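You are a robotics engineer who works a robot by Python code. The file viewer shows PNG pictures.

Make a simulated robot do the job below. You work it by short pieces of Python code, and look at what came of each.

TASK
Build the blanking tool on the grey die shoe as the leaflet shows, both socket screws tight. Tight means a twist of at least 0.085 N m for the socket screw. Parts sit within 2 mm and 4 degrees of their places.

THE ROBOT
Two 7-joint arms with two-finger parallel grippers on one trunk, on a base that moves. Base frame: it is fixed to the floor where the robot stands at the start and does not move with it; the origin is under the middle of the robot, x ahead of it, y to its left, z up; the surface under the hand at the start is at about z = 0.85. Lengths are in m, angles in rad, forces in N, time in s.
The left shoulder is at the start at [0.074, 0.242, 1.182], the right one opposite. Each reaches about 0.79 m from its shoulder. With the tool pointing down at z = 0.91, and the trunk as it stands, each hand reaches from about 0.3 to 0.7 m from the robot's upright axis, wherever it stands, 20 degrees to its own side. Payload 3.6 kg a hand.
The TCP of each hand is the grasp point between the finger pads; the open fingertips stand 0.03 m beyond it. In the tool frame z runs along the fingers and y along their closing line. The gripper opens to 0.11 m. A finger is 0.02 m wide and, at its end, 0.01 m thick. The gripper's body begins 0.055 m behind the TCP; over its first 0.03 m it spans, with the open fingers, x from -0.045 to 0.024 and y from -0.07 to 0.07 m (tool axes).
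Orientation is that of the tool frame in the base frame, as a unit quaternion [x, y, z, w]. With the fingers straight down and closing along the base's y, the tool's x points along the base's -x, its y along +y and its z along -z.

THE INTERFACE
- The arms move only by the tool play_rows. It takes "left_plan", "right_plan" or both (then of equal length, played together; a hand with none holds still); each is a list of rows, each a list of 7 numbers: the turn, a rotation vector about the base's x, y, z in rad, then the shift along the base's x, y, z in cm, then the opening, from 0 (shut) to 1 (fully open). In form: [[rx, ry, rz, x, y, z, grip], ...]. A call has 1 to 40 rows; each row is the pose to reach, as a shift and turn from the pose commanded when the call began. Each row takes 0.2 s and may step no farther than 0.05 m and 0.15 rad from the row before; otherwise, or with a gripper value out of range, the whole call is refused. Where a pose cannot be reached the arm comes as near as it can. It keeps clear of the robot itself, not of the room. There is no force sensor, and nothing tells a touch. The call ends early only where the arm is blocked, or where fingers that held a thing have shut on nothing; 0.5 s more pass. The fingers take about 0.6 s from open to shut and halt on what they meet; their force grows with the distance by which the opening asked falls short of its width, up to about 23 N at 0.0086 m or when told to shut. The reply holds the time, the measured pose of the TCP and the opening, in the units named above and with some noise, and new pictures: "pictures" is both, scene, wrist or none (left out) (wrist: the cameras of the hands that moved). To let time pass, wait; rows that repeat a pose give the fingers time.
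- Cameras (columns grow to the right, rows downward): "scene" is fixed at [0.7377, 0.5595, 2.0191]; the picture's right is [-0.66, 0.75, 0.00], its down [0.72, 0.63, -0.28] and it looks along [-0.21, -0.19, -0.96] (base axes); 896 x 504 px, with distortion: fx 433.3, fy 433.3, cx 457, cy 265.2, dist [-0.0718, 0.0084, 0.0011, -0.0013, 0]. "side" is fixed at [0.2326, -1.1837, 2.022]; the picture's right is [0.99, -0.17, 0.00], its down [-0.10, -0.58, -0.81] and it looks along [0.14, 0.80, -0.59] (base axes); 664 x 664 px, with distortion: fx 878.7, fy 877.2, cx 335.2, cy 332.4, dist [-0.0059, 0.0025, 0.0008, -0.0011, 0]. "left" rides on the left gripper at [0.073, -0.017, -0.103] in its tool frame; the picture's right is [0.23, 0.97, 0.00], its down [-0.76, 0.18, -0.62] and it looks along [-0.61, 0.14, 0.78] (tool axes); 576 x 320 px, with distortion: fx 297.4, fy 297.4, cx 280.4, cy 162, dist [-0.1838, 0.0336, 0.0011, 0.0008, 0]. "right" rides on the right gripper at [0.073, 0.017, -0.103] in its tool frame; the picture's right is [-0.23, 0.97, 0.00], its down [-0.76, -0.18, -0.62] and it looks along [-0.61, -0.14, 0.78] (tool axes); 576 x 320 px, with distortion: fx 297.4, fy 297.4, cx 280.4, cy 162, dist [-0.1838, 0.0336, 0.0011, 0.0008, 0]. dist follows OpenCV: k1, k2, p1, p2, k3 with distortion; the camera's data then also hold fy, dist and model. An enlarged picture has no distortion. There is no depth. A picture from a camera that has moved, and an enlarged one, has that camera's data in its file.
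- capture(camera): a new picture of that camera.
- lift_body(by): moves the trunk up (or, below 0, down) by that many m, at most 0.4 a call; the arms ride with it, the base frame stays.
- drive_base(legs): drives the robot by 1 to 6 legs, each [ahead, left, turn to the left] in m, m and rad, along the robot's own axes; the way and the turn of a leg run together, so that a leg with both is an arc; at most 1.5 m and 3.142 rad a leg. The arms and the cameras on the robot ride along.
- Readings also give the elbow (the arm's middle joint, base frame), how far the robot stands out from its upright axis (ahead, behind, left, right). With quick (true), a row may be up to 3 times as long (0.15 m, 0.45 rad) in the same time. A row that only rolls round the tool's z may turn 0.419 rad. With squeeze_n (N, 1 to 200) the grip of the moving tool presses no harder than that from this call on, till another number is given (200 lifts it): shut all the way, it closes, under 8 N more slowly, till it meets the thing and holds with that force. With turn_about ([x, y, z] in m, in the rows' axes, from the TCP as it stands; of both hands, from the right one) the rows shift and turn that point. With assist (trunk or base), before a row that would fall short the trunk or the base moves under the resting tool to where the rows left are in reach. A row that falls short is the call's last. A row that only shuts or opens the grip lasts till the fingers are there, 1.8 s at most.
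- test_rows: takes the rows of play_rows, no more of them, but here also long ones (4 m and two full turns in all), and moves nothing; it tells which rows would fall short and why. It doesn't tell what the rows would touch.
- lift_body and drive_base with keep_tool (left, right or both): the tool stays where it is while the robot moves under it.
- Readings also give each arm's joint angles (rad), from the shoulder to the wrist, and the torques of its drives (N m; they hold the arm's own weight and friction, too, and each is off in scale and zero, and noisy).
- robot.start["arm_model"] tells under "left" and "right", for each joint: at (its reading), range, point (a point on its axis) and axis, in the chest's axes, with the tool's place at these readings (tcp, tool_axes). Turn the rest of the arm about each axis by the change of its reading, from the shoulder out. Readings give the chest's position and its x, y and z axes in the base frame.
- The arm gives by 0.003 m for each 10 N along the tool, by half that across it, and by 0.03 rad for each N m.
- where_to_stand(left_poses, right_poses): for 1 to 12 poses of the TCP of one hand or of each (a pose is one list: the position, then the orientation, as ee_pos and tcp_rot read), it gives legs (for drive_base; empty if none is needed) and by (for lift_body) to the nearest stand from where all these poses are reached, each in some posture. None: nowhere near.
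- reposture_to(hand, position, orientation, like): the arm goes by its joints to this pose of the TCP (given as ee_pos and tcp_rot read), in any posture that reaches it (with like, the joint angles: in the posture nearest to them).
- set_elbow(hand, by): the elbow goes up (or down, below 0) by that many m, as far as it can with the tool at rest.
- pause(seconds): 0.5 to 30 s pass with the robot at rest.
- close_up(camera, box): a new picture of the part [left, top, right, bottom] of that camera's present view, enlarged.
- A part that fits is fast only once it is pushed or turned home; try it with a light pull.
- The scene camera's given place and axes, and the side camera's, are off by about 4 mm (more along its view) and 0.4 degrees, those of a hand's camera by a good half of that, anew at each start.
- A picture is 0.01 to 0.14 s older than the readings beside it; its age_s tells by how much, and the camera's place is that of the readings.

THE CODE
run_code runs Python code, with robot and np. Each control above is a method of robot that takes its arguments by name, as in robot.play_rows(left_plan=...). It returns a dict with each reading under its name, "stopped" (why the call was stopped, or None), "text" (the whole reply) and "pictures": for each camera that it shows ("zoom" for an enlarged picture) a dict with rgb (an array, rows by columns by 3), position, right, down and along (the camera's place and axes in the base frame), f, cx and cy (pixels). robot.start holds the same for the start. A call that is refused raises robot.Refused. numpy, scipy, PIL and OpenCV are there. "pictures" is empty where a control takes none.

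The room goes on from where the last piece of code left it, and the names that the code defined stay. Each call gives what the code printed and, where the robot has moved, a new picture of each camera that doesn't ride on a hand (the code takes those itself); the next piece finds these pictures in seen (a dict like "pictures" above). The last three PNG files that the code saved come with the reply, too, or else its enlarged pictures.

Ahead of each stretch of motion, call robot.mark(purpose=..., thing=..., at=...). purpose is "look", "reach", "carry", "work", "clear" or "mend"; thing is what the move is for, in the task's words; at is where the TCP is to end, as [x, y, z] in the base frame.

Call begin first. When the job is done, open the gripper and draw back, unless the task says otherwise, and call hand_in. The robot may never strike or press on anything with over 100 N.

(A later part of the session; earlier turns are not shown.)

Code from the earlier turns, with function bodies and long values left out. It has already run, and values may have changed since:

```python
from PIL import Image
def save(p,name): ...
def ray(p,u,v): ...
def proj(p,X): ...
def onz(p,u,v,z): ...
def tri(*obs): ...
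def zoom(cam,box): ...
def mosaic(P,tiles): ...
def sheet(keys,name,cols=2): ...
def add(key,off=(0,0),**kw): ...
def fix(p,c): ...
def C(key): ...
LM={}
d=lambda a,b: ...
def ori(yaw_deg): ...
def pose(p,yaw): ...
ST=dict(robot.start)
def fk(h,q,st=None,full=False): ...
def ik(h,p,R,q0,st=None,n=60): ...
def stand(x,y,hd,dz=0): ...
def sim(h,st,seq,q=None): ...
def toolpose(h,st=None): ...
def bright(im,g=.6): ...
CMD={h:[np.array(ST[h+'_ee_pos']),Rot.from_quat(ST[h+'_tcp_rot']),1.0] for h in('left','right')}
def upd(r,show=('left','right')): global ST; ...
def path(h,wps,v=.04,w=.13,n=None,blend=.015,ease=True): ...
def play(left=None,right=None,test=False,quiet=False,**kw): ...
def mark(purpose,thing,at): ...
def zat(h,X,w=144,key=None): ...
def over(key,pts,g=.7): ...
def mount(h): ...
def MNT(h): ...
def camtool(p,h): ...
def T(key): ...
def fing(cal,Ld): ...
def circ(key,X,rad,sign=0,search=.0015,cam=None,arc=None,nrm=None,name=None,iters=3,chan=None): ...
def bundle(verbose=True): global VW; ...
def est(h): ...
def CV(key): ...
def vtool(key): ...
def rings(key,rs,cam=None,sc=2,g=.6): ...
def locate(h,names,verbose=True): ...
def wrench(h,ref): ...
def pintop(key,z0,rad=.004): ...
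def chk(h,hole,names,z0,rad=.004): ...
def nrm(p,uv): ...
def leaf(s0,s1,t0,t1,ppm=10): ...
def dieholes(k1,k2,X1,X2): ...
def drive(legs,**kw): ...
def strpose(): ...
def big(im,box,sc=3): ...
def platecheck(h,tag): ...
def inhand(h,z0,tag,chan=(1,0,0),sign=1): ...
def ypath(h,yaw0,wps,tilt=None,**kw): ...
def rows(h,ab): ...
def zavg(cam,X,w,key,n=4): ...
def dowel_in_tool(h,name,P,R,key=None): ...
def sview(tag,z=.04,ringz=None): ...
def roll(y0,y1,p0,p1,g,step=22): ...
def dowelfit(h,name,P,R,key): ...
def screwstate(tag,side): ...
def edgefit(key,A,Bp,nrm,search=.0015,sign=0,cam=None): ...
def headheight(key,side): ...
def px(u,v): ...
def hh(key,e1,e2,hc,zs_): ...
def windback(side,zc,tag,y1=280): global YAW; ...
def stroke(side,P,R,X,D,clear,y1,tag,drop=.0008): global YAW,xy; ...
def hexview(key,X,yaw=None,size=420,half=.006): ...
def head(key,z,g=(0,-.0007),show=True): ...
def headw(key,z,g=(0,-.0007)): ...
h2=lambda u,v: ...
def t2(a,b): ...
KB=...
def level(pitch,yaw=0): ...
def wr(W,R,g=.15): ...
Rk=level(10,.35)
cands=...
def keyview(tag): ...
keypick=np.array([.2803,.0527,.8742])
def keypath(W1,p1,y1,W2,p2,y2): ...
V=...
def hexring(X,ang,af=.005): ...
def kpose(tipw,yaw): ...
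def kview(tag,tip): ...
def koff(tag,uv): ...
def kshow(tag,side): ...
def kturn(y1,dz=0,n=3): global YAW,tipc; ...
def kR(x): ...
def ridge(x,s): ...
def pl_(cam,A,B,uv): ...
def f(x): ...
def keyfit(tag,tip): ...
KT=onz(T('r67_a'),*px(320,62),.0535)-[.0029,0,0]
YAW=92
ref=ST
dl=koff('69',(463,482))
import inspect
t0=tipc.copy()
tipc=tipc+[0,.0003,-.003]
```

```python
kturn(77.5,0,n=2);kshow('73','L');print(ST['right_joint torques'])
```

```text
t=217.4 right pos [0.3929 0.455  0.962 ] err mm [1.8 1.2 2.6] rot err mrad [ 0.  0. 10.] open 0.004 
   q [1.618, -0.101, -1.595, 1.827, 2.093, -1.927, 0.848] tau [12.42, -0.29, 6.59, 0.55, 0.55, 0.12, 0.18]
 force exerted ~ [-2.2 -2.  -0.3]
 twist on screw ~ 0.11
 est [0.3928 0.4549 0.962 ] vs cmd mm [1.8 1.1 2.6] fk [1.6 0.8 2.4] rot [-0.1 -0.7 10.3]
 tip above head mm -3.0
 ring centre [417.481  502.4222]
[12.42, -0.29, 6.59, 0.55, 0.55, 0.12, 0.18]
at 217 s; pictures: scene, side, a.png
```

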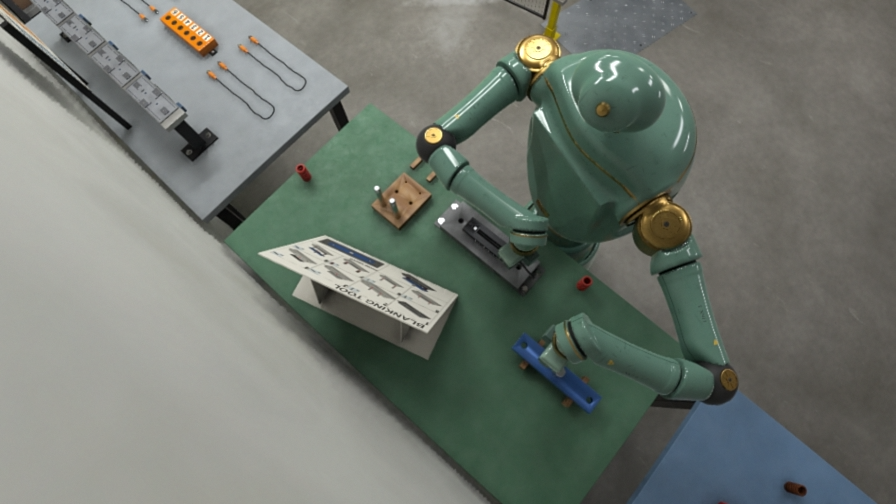

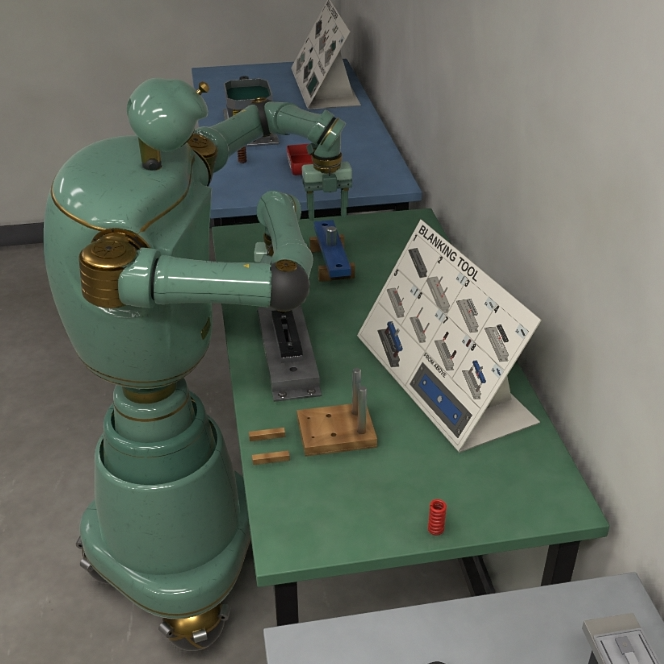

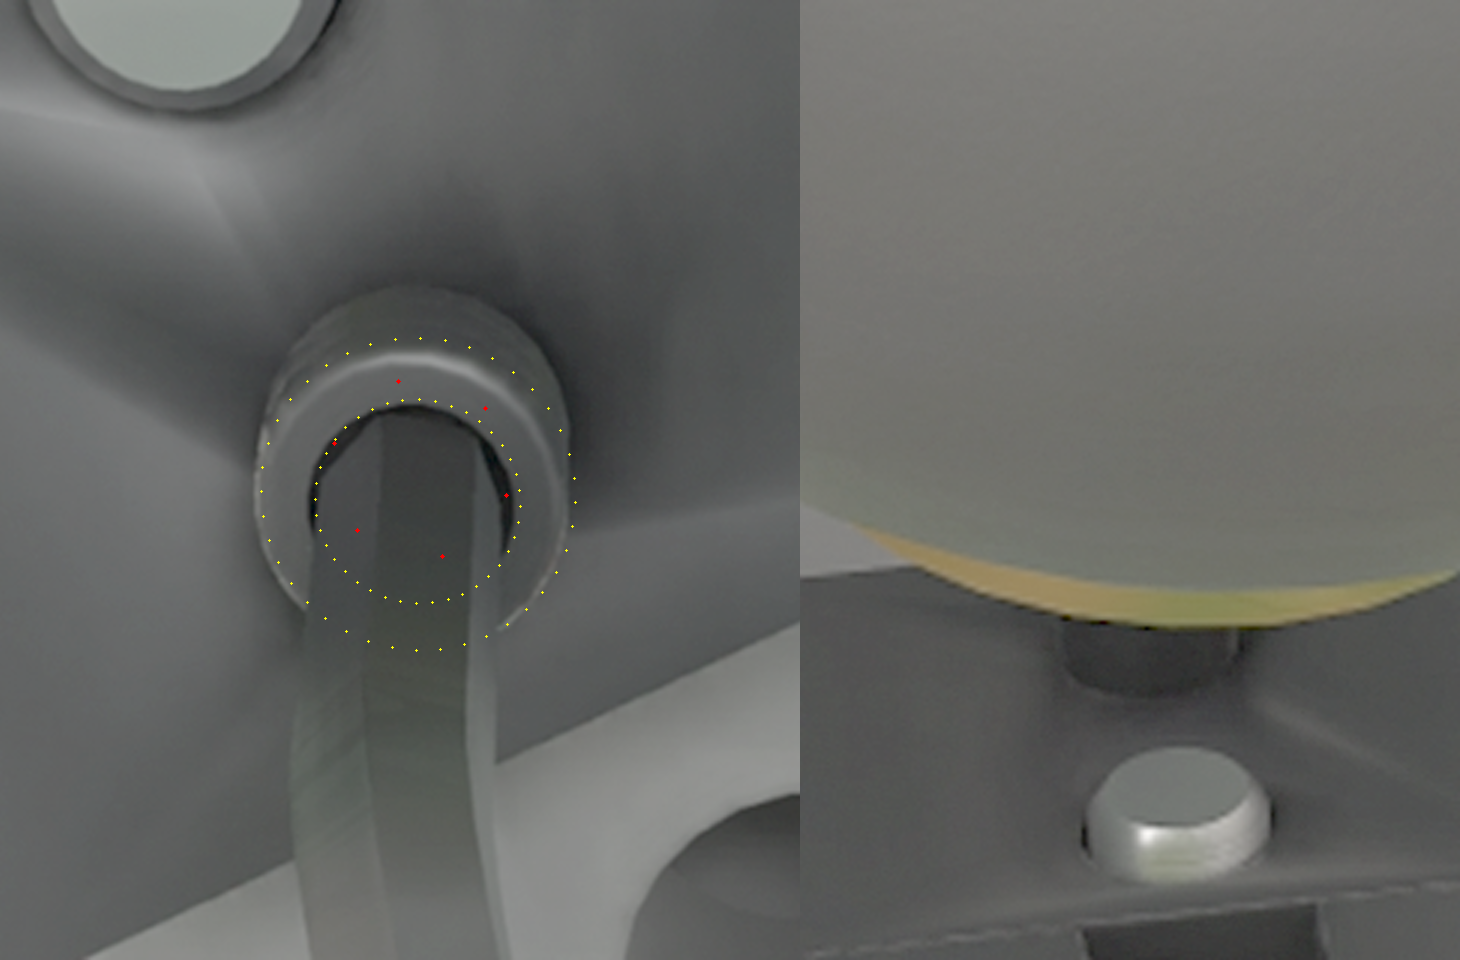

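```python
kturn(72.5,0,n=2);kshow('74','L');print(ST['right_joint torques'])
```

```text
t=218.2 right pos [0.3945 0.4536 0.9612] err mm [1.7 0.3 1.8] rot err mrad [ 2.4 -3.2 11.6] open 0.004 
   q [1.62, -0.098, -1.595, 1.826, 2.089, -1.922, 0.927] tau [12.81, 1.0, 6.22, 0.31, 0.34, -0.2, 0.31]
 force exerted ~ [-1.2 -4.2 -0.4]
 twist on screw ~ 0.275
 est [0.3951 0.4535 0.9614] vs cmd mm [2.2 0.2 2. ] fk [1.3 1.  2.5] rot [ 2.9 -2.2 11.7]
 tip above head mm -3.7
 ring centre [399.8788 519.3197]
[12.81, 1.0, 6.22, 0.31, 0.34, -0.2, 0.31]
at 218 s; pictures: scene, side, a.png
```

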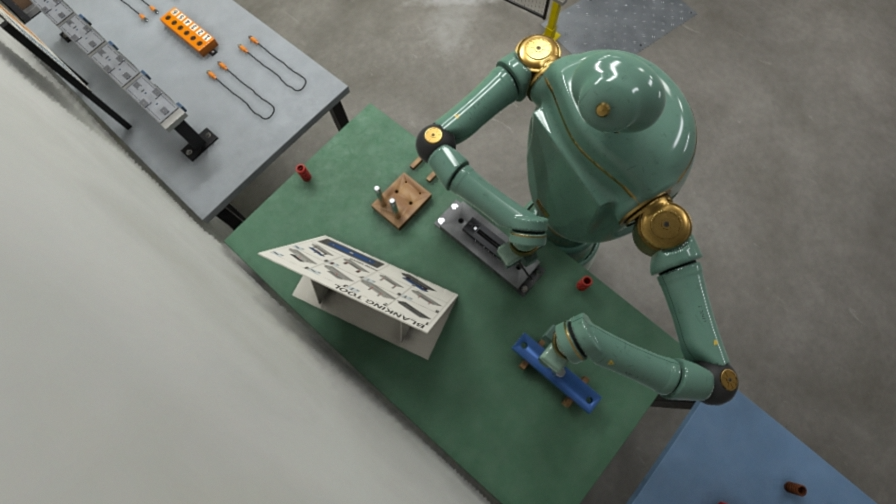

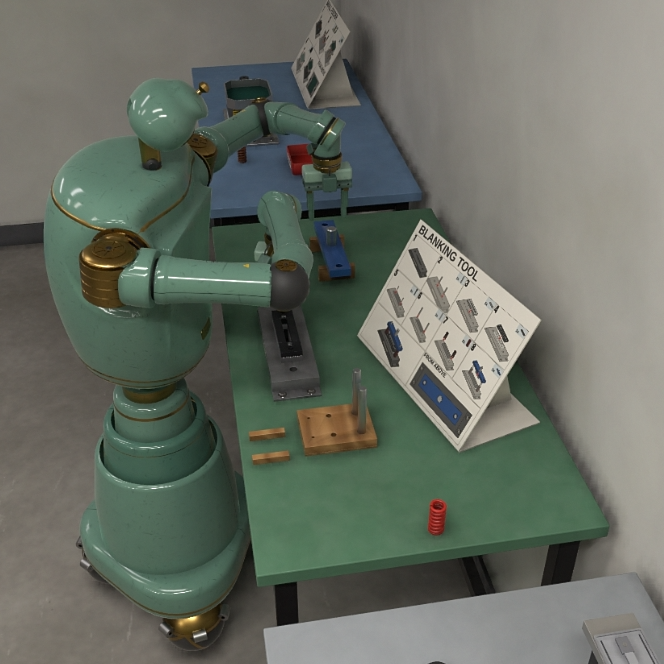

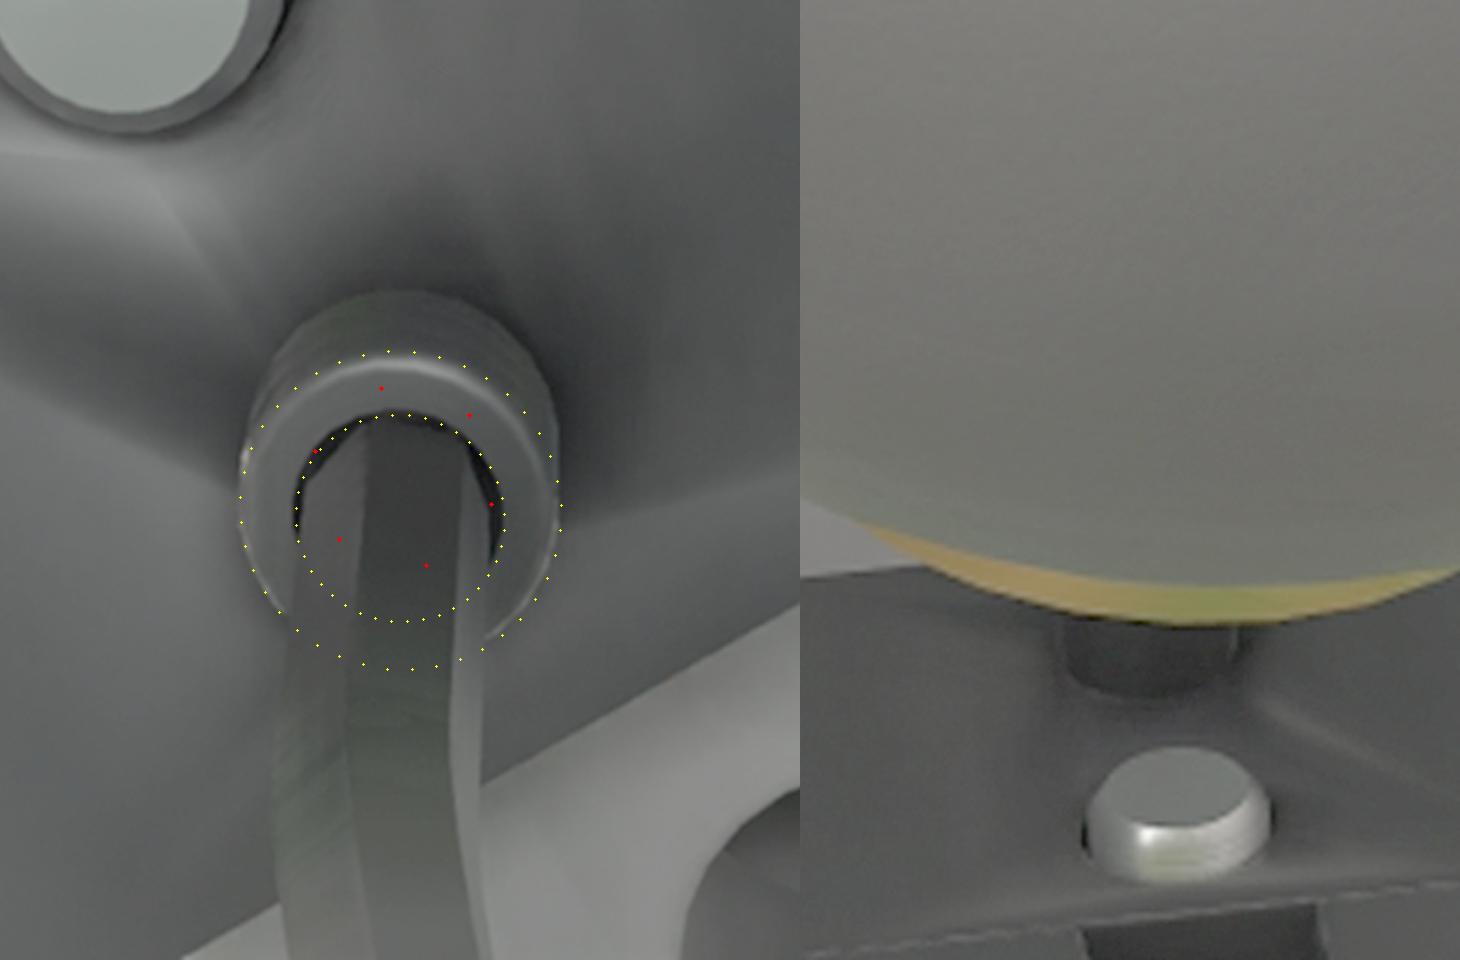

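```python
t0=tipc.copy();y0=YAW;y1=78.5
tipc=tipc+[.0006,.0003,.001]
mark('work','socket screw',kpose(tipc,y1)[0])
play(right=[kpose(t0+(tipc-t0)*s,y0+(y1-y0)*s) for s in (.5,1)]);YAW=y1
F=wrench('right',ref);kshow('75','L');print(ST['right_joint torques'])
```

```text
t=219.1 right pos [0.393  0.4546 0.9625] err mm [1.7 0.5 2.1] rot err mrad [0.6 5.6 1. ] open 0.0039 
   q [1.613, -0.103, -1.588, 1.822, 2.1, -1.939, 0.843] tau [14.08, 0.29, 7.55, 1.02, 0.17, -0.17, 0.06]
 force exerted ~ [-0.9 -3.3  4.1]
 est [0.3937 0.4542 0.9621] vs cmd mm [2.4 0.2 1.7] fk [1.5 0.8 2.1] rot [0.4 5.3 0.1]
 tip above head mm -2.9
 ring centre [401.0008 500.8753]
[14.08, 0.29, 7.55, 1.02, 0.17, -0.17, 0.06]
at 219 s; pictures: scene, side, a.png
```

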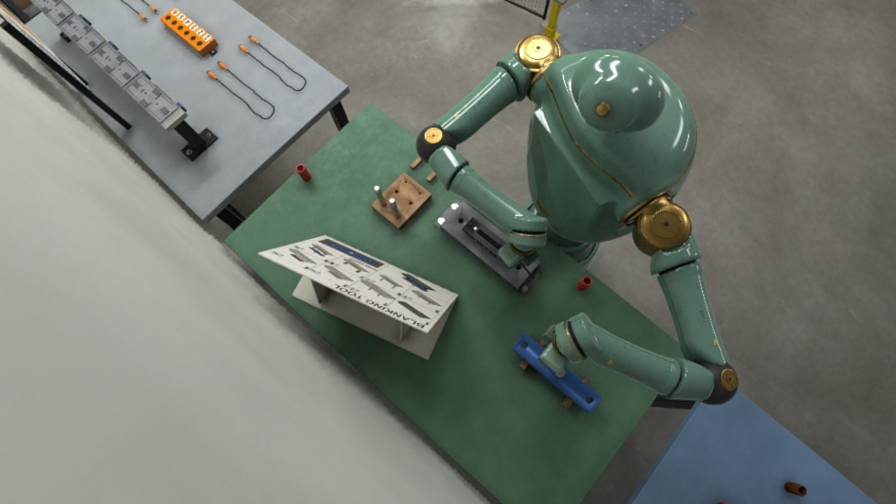

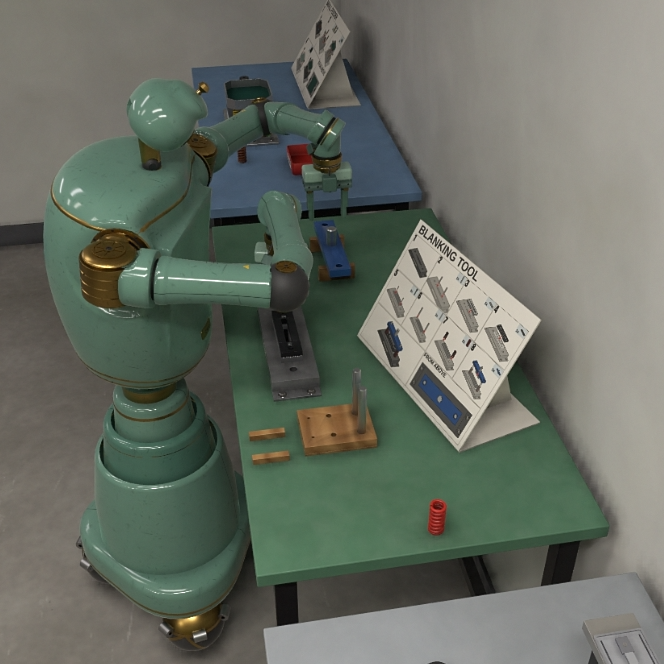

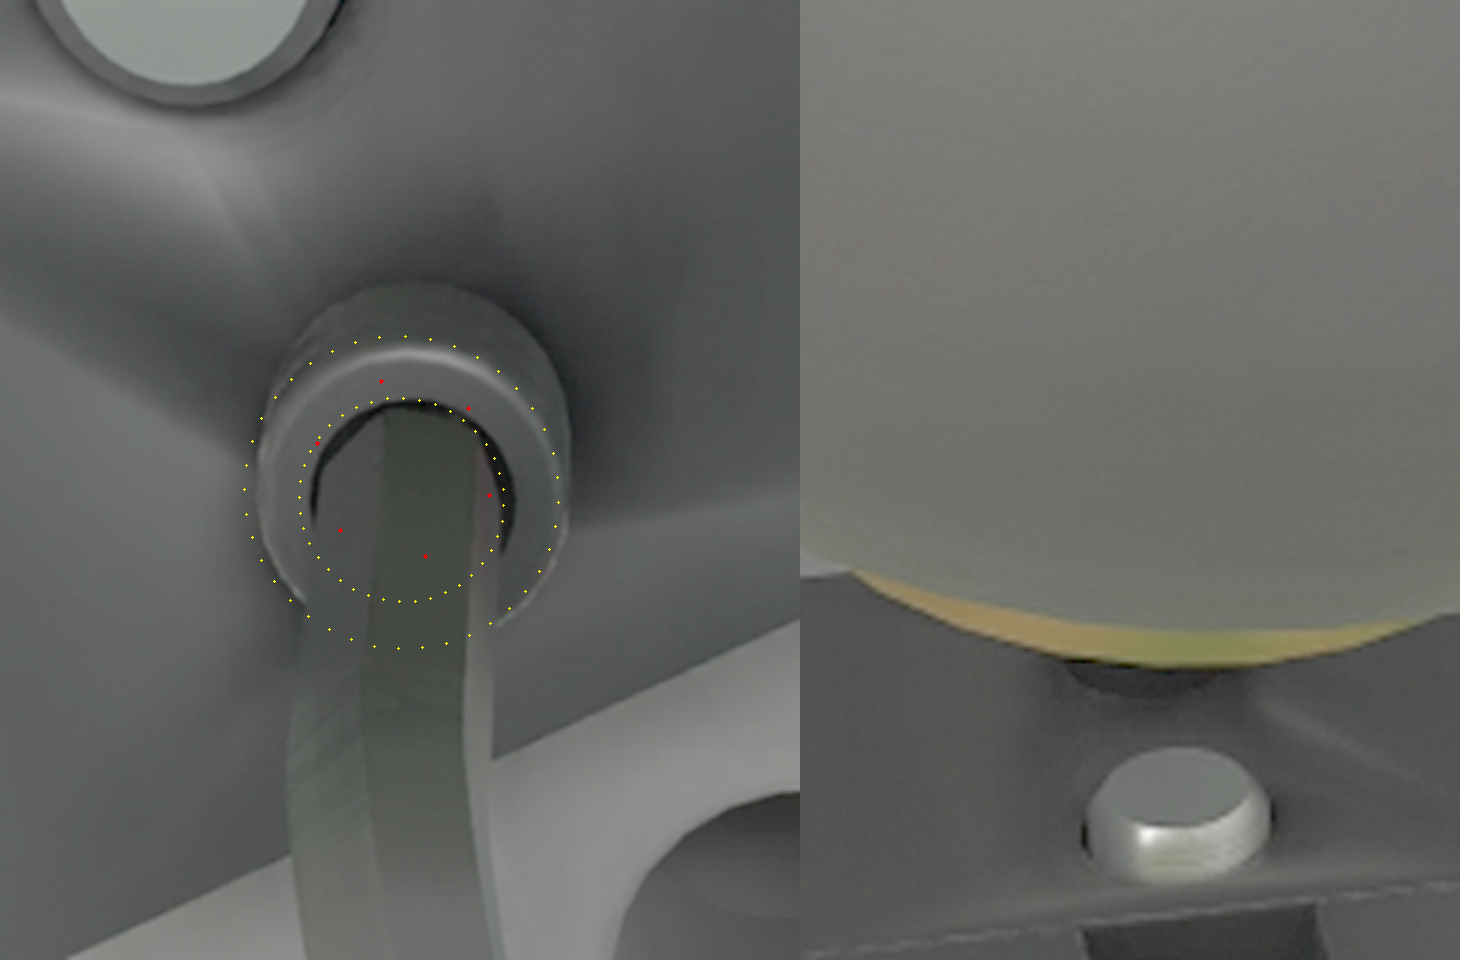

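```python
t0=tipc.copy();y0=YAW;y1=79.5
tipc=tipc+[.0002,.0002,.004]
mark('clear','hex key',kpose(tipc,y1)[0])
play(right=[kpose(t0+(tipc-t0)*s,y0+(y1-y0)*s) for s in (.4,1)]);YAW=y1
F=wrench('right',ref);kshow('76','L');print(ST['right_joint torques'])
```

```text
t=220.0 right pos [0.3931 0.4555 0.9655] err mm [2.  1.2 1.1] rot err mrad [ 1.3 -1.5  6.3] open 0.0039 
   q [1.62, -0.099, -1.583, 1.831, 2.107, -1.944, 0.829] tau [13.81, -1.04, 7.39, 0.72, 0.21, 0.12, 0.08]
 force exerted ~ [-0.8 -0.5  2.6]
 est [0.3931 0.4543 0.9655] vs cmd mm [2.  0.  1.1] fk [ 1.2 -0.8  1.4] rot [ 0.9 -1.1  4.7]
 tip above head mm 0.5
 ring centre [402.6466 435.3576]
[13.81, -1.04, 7.39, 0.72, 0.21, 0.12, 0.08]
at 220 s; pictures: scene, side, a.png
```

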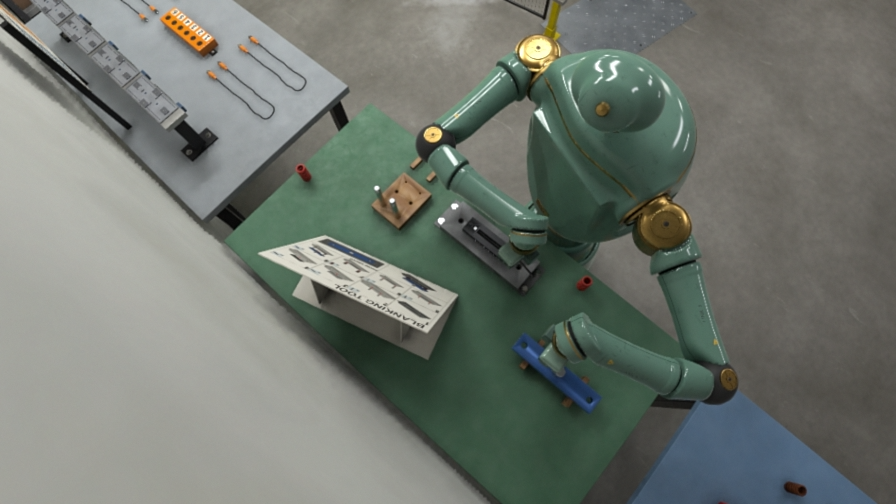

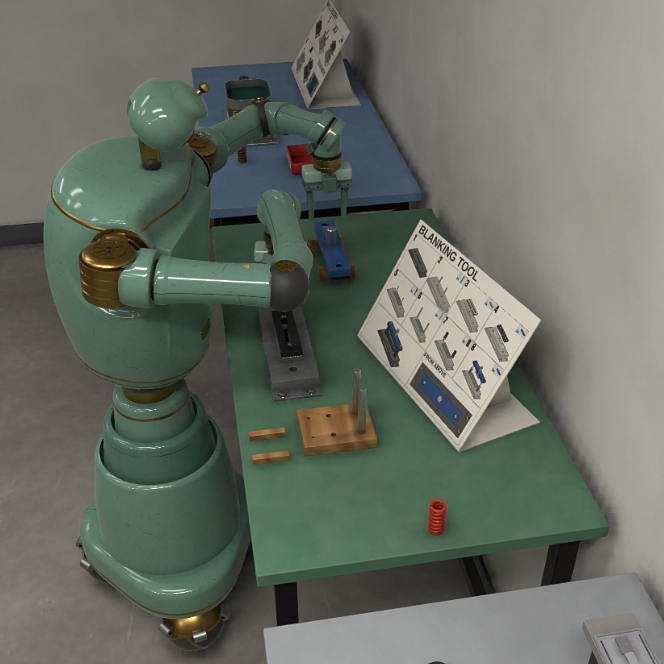

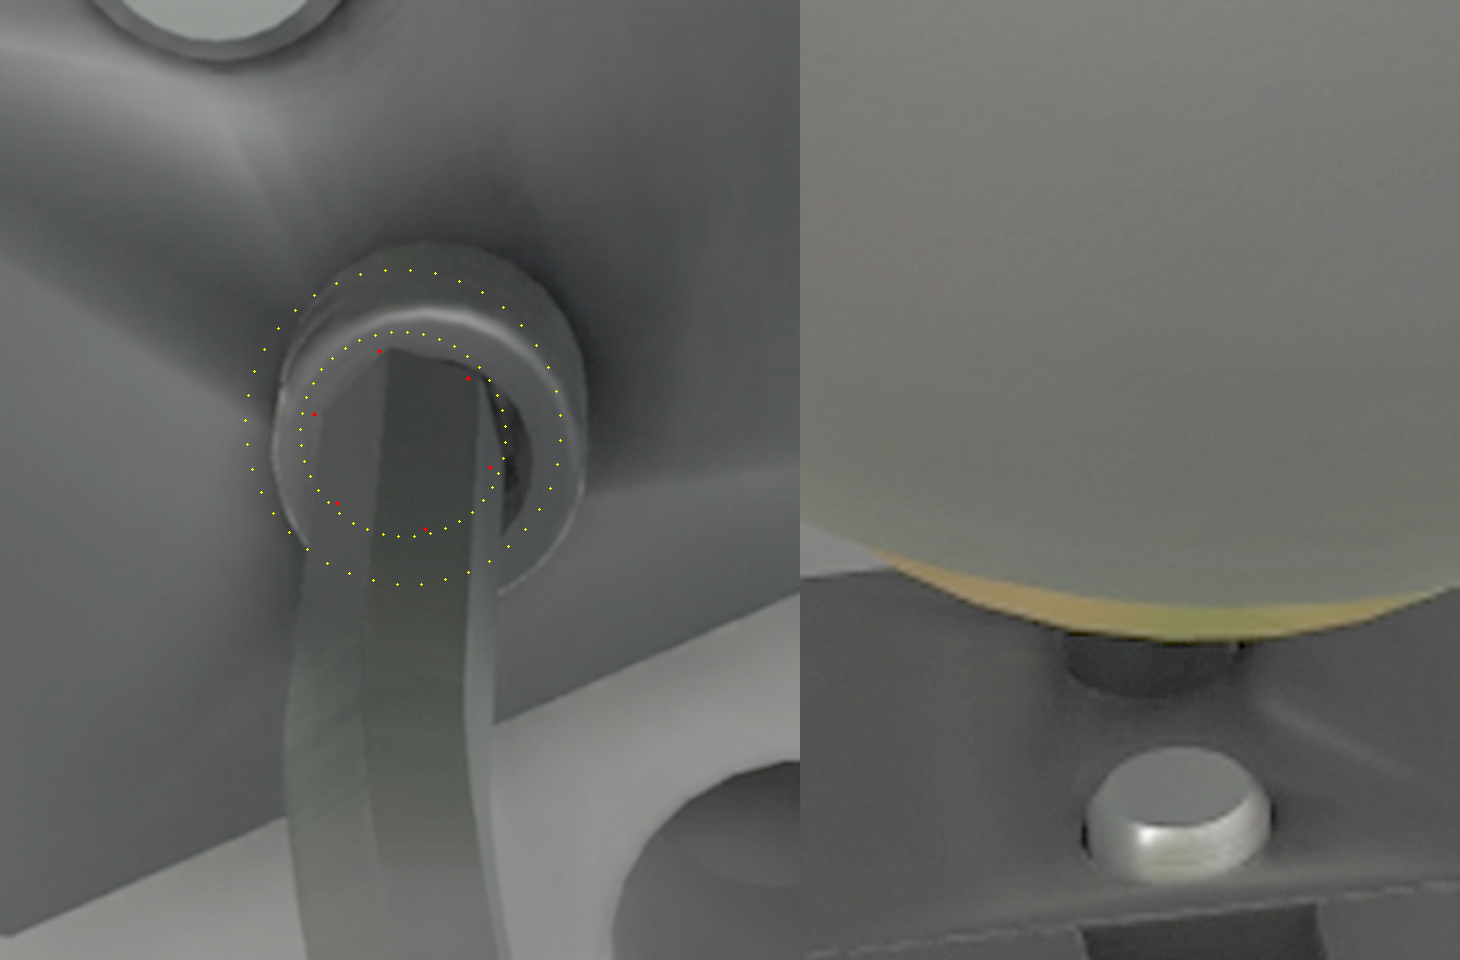

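```python
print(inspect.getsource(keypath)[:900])
def show(w): 
    for p,r,g in w: print('  ',None if p is None else np.round(p,3),None if r is None else np.round(r.as_matrix()[:,2],2),None if r is None else np.round(r.as_matrix()[:,0],2),g)
for k,v in cands.items(): print('cands',k,len(v));show(v) if len(v)<9 else None
for k,v in V.items(): print('V',k,len(v));show(v) if len(v)<9 else None
print(keypick,Rk.as_matrix())
print(KB)
```

```text
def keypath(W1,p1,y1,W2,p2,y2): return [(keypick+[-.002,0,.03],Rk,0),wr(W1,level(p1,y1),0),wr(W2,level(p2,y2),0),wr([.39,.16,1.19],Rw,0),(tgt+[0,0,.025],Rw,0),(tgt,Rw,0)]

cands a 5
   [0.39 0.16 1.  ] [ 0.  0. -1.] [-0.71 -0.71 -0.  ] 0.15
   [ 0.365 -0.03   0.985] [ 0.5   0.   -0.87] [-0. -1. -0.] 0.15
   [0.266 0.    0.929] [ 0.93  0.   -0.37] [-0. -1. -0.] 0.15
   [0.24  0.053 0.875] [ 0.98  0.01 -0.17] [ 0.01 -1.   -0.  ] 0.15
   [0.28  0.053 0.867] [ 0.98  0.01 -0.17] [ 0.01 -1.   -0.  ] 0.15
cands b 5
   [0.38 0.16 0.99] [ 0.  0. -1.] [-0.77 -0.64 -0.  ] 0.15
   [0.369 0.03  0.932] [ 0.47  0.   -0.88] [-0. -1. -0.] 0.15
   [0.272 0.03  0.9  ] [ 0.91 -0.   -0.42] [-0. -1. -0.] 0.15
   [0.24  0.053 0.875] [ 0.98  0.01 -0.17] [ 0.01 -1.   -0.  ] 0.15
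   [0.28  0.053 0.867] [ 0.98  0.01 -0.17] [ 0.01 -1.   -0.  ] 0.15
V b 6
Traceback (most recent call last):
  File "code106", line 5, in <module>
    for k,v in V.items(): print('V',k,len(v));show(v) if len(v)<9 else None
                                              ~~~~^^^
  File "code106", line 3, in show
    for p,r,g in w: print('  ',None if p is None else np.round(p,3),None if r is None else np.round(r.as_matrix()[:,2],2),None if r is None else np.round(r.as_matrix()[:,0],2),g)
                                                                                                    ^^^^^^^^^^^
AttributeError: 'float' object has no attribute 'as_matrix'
at 220 s; pictures: none, as the robot has not moved
```

```python
print(V,keypick,KB)
keyput=np.array([.282,.050,.8742])
P0=CMD['right'][0]
wp=[(P0+[0,0,.035],None,0),wr([.39,.17,1.195],ori(80),0),wr([.28,.03,1.13],level(62),0),wr([.11,.035,1.005],level(25),0),(keyput+[-.001,0,.03],Rk,0),(keyput+[0,0,.008],Rk,0)]
pl=path('right',wp,v=.04,w=.12,blend=.012);print(len(pl))
r=play(right=pl,test=True)
for p,R,g in pl: print(np.round(p,3),np.round(p+R.apply(KT),3))
```

```text
{'b': ([0.11, 0.03, 1.0], 25, 0, [0.28, 0.03, 1.12], 62, 0), 'c': ([0.15, 0.0, 1.02], 35, 0, [0.3, 0, 1.12], 70, 0), 'd': ([0.12, -0.03, 1.0], 25, 0, [0.28, -0.06, 1.12], 62, 0), 'e': ([0.12, 0.03, 1.01], 28, -15, [0.28, 0.02, 1.13], 65, -15), 'f': ([0.12, 0.0, 1.01], 28, 15, [0.28, -0.02, 1.13], 65, 15), 'g': ([0.17, 0.04, 1.06], 45, 0, [0.33, 0.05, 1.15], 80, 0)} [0.2803 0.0527 0.8742] {'b1_near_r': (array([0.2818, 0.0221, 0.8606]), array([0.08, 0.08])), 'b1_near_l': (array([0.2816, 0.035 , 0.8605]), array([0.16, 0.16])), 'b1_far_r': (array([0.3511, 0.0227, 0.8603]), array([0.09, 0.09])), 'b1_far_l': (array([0.351 , 0.0355, 0.8603]), array([0.16, 0.16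])), 'b2_near_l': (array([0.2814, 0.1012, 0.8603]), array([0.07, 0.07])), 'b2_far_r': (array([0.3509, 0.0888, 0.8604]), array([0.09, 0.09])), 'b2_far_l': (array([0.3508, 0.1015, 0.8605]), array([0.04, 0.04])), 'five': (array([0.3012, 0.0729, 0.8661]), array([0.15, 0.15])), 'tipS': (array([0.3343, 0.0283, 0.8658]), array([0.12, 0.12])), 'tipL': (array([0.3009, 0.1202, 0.8659]), array([0.11, 0.11]))}
23
23 rows: every row is in reach
[0.391 0.454 0.979] [0.388 0.433 0.926]
[0.391 0.444 0.998] [0.388 0.423 0.945]
[0.391 0.407 1.   ] [0.388 0.386 0.947]
[0.391 0.368 1.001] [0.388 0.348 0.948]
[0.391 0.33  1.002] [0.388 0.309 0.948]
[0.39  0.292 1.003] [0.388 0.271 0.949]
[0.39  0.253 1.003] [0.388 0.232 0.95 ]
[0.39  0.215 1.004] [0.388 0.194 0.951]
[0.39  0.177 1.004] [0.388 0.156 0.951]
[0.386 0.144 0.997] [0.389 0.123 0.944]
[0.382 0.113 0.988] [0.391 0.092 0.935]
[0.377 0.082 0.978] [0.393 0.06  0.927]
[0.372 0.051 0.969] [0.394 0.03  0.92 ]
[0.364 0.031 0.96 ] [0.392 0.01  0.914]
[0.349 0.031 0.953] [0.382 0.01  0.911]
[0.333 0.032 0.947] [0.371 0.011 0.909]
[0.318 0.033 0.94 ] [0.359 0.012 0.906]
[0.302 0.034 0.933] [0.347 0.013 0.905]
[0.287 0.035 0.927] [0.335 0.014 0.903]
[0.282 0.04  0.918] [0.332 0.019 0.901]
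[0.281 0.046 0.909] [0.334 0.025 0.898]
[0.281 0.05  0.896] [0.334 0.029 0.887]
[0.282 0.05  0.882] [0.335 0.029 0.874]
at 220 s; pictures: scene, side
```

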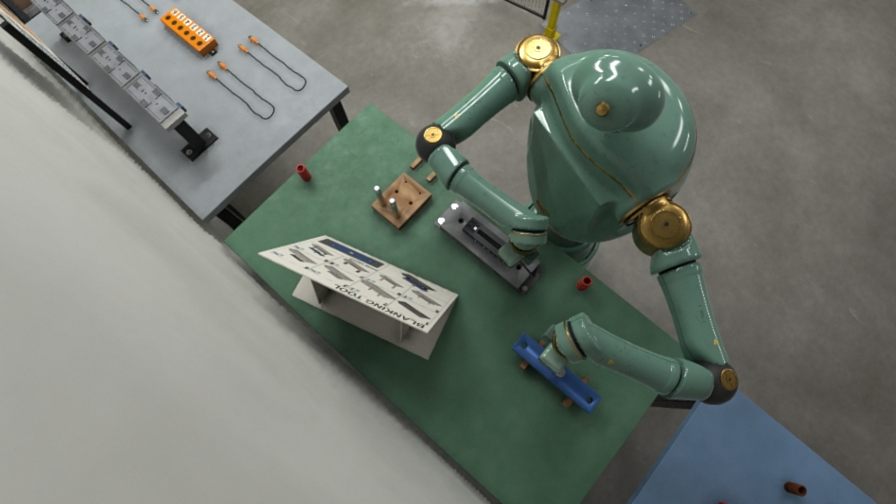

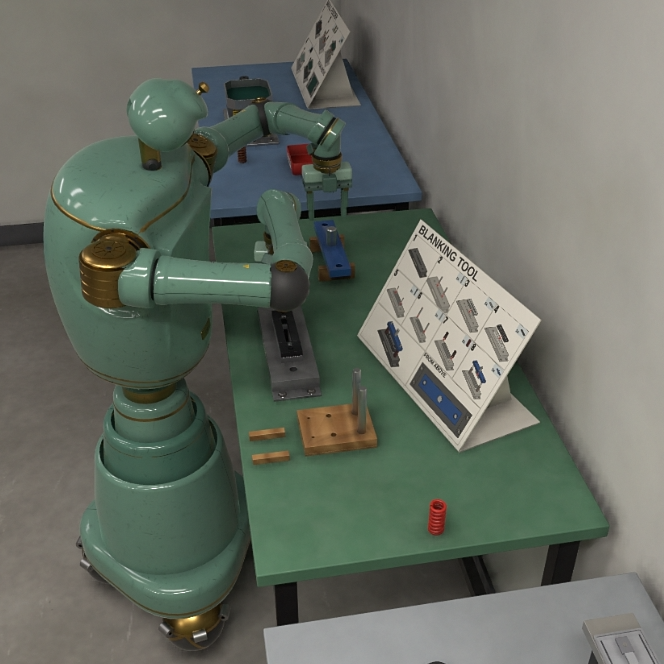

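```python
mark('carry','hex key',pl[-1][0]);play(right=pl);est('right');ref=ST;keyview('77')
```

```text
t=225.1 right pos [0.2806 0.0496 0.8833] err mm [-1.4 -0.4  1.1] rot err mrad [-5.3 -0.3  2.4] open 0.0039 
   q [0.895, 1.513, -2.018, 2.241, -1.185, -1.175, 1.175] tau [3.49, 7.52, 2.61, 3.63, -0.51, -0.84, 0.01]
 est [0.2814 0.0502 0.8839] vs cmd mm [-0.6  0.2  1.7] fk [-2.3 -0.4  0.6] rot [-4.7 -0.2  2.1]
 lower tip top [0.3098 0.0498 0.8732] above bench mm 25.8
at 225 s; pictures: scene, side, a.png, b.png
```

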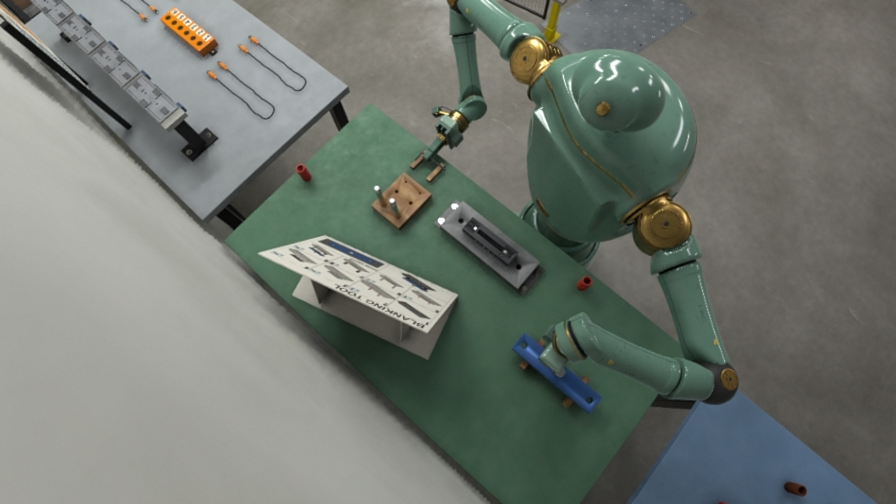

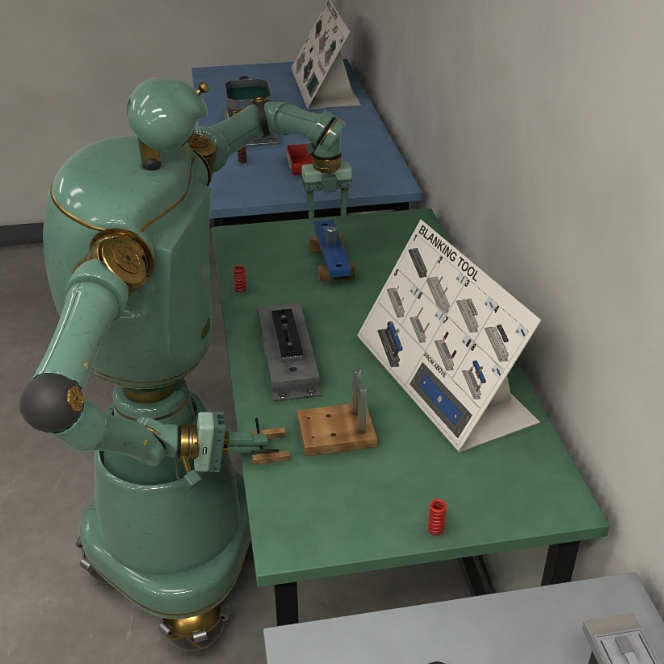

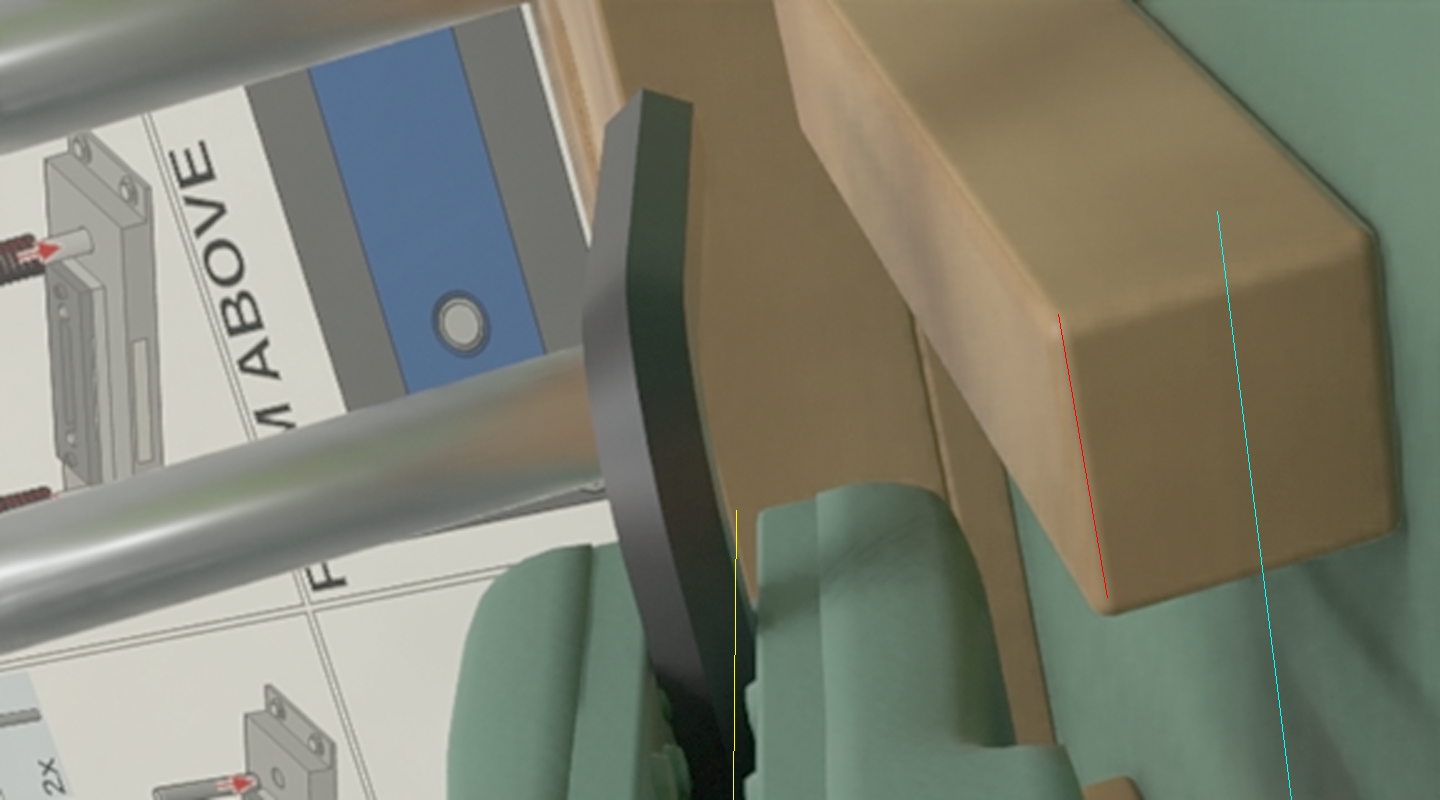

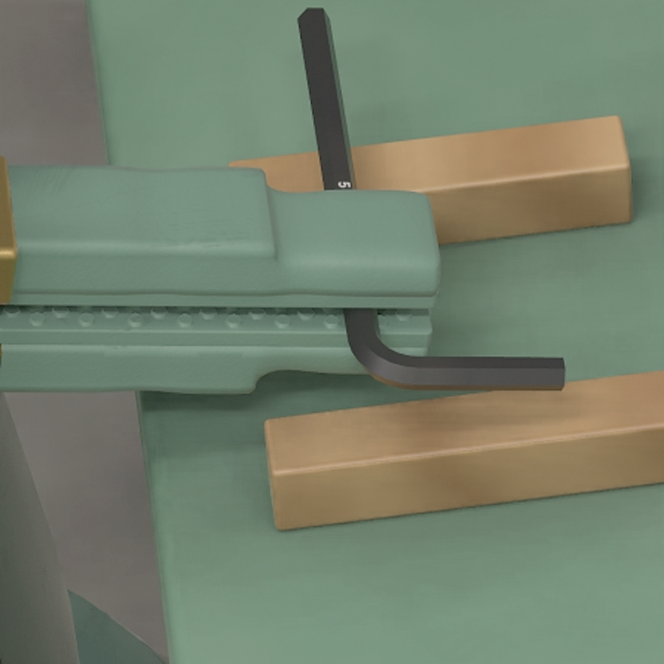

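```python
mark('carry','hex key',keyput)
play(right=[(keyput+[0,0,.004],Rk,0),(keyput+[0,0,0],Rk,0),(keyput+[0,0,-.001],Rk,0),(keyput+[0,0,-.0014],Rk,.06),(keyput+[0,0,-.0016],Rk,.13),(keyput+[0,0,-.0017],Rk,.13)])
est('right');wrench('right',ref);keyview('78')
```

```text
t=226.5 right pos [0.2813 0.0505 0.8734] err mm [-0.7  0.5  0.9] rot err mrad [-5.3 -0.3  2.4] open 0.0144 
   q [0.885, 1.48, -2.018, 2.21, -1.176, -1.196, 1.185] tau [3.91, 7.82, 2.82, 3.39, -0.4, -0.75, -0.03]
 est [0.2831 0.0506 0.8738] vs cmd mm [1.1 0.6 1.3] fk [0.3 0.1 1.3] rot [-4.   0.   2.9]
 force exerted ~ [ 1.  -0.8 -0.6]
 lower tip top [0.3096 0.0507 0.8581] above bench mm 10.7
at 227 s; pictures: scene, side, a.png, b.png
```

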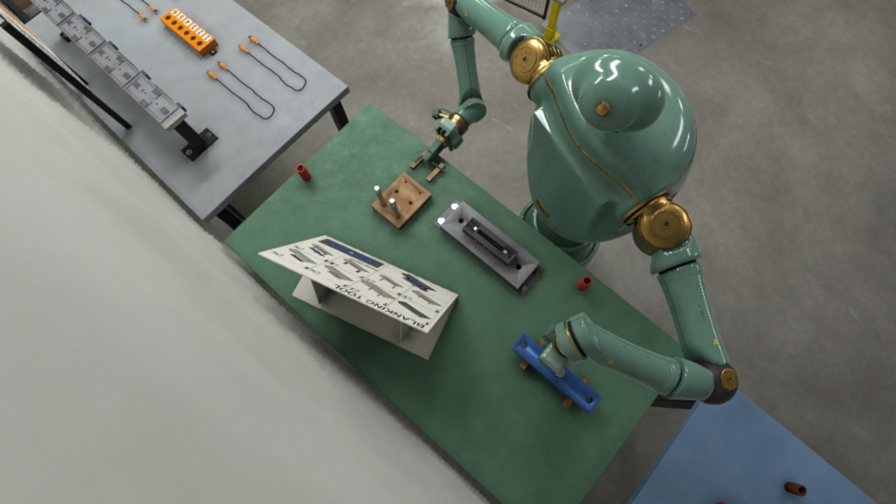

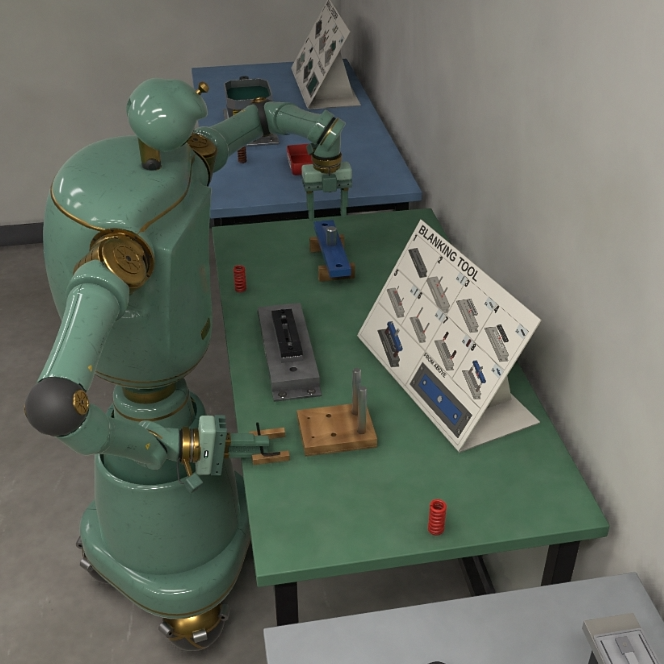

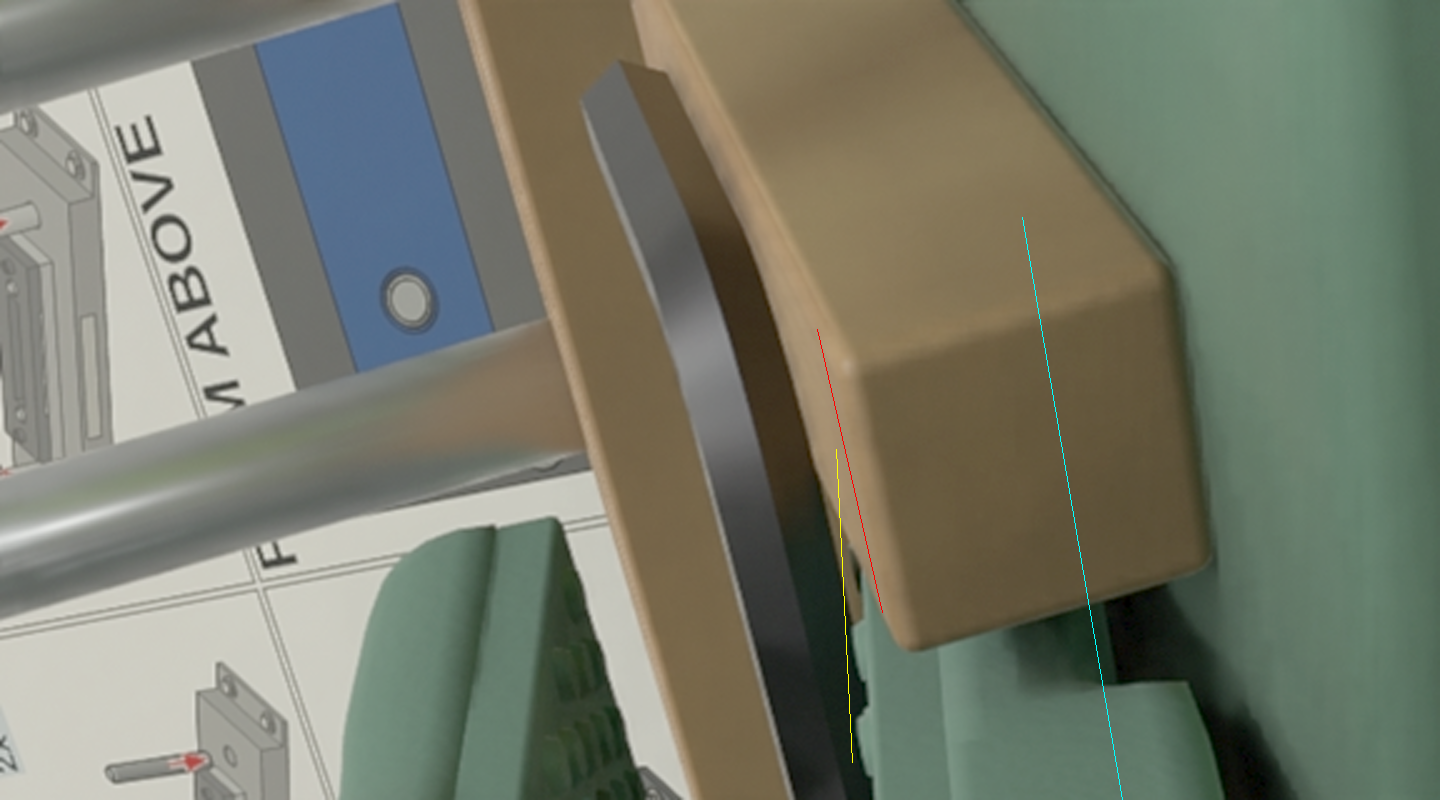

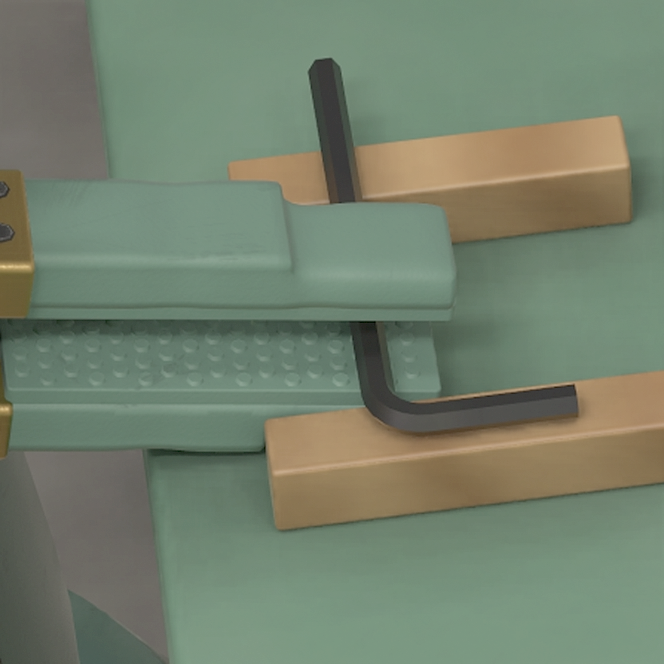

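```python
zavg('side',[.496,.085,.92],90,'s_p',3);zavg('scene',[.496,.085,.93],110,'c_p',3)
a=rings('s_p',[(LM['pilL'],.006),(LM['pilR'],.006),(np.r_[LM['pilL'][:2],.8694],.008),(np.r_[LM['pilR'][:2],.8694],.008)],C('s_p'),1)
b=rings('c_p',[(LM['pilL'],.006),(LM['pilR'],.006),(np.r_[LM['pilL'][:2],.8694],.008),(np.r_[LM['pilR'][:2],.8694],.008)],C('c_p'),1)
Image.fromarray(a).save('a.png');Image.fromarray(b).save('b.png')
z=zoom('side',[350,240,550,440]);Image.fromarray(z['rgb']).resize((1328,1328),Image.LANCZOS).save('c.png')
P0=CMD['right'][0];G=.32
above=np.r_[LM['pilL'][:2],1.022]
wp=[(P0+[-.03,0,0],Rk,.13),(P0+[-.03,0,.03],level(13),.2),wr([.11,.03,1.015],level(27),G),wr([.28,.03,1.14],level(62),G),wr([.41,.08,1.225],ori(65),G),(above+[0,0,.012],ori(0),G),(above,ori(0),G)]
pl0=[(P0+[-.005,0,0],Rk,.13),(P0+[-.016,0,0],Rk,.13)]
sv=CMD['right'];CMD['right']=list(pl0[-1]);pl=pl0+path('right',wp,v=.04,w=.125,blend=.006);CMD['right']=sv
print(len(pl));r=play(right=pl,test=True)
for p,R,g in pl: print(np.round(p,3),np.round(p+R.apply([0,0,.03]),3),round(g,2))
```

```text
28
28 rows: right hand would fall short: row 8 (row 8: joint 4 at its end (1 is at the shoulder); short by 0.018 m and 0.122 rad; another posture of the arm reaches the last pose; with assist the robot looks for a place from which the rows are in reach)
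[0.277 0.05  0.872] [0.307 0.05  0.867] 0.13
[0.266 0.05  0.872] [0.296 0.05  0.867] 0.13
[0.254 0.05  0.876] [0.283 0.05  0.87 ] 0.14
[0.253 0.049 0.901] [0.282 0.049 0.894] 0.2
[0.266 0.04  0.916] [0.294 0.04  0.905] 0.26
[0.279 0.031 0.928] [0.306 0.031 0.915] 0.32
[0.297 0.03  0.937] [0.322 0.03  0.921] 0.32
[0.315 0.03  0.946] [0.337 0.03  0.926] 0.32
[0.332 0.03  0.954] [0.353 0.03  0.932] 0.32
[0.35  0.03  0.963] [0.368 0.03  0.939] 0.32
[0.368 0.03  0.972] [0.382 0.03  0.945] 0.32
[0.376 0.038 0.983] [0.388 0.038 0.955] 0.32
[0.384 0.048 0.994] [0.393 0.047 0.966] 0.32
[0.391 0.057 1.006] [0.398 0.056 0.977] 0.32
[0.398 0.066 1.017] [0.403 0.065 0.987] 0.32
[0.406 0.075 1.029] [0.407 0.075 0.999] 0.32
[0.414 0.081 1.035] [0.414 0.081 1.005] 0.32
[0.422 0.084 1.035] [0.423 0.084 1.005] 0.32
[0.43  0.088 1.035] [0.431 0.087 1.005] 0.32
[0.439 0.091 1.035] [0.44  0.09  1.005] 0.32
[0.447 0.094 1.035] [0.448 0.093 1.005] 0.32
[0.456 0.097 1.034] [0.457 0.096 1.004] 0.32
[0.464 0.1   1.034] [0.465 0.099 1.004] 0.32
[0.472 0.103 1.034] [0.473 0.103 1.004] 0.32
[0.481 0.106 1.034] [0.481 0.106 1.004] 0.32
[0.489 0.109 1.034] [0.489 0.109 1.004] 0.32
[0.495 0.112 1.033] [0.495 0.112 1.003] 0.32
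[0.496 0.112 1.022] [0.496 0.112 0.992] 0.32
at 227 s; pictures: scene, side, a.png, b.png, c.png
```

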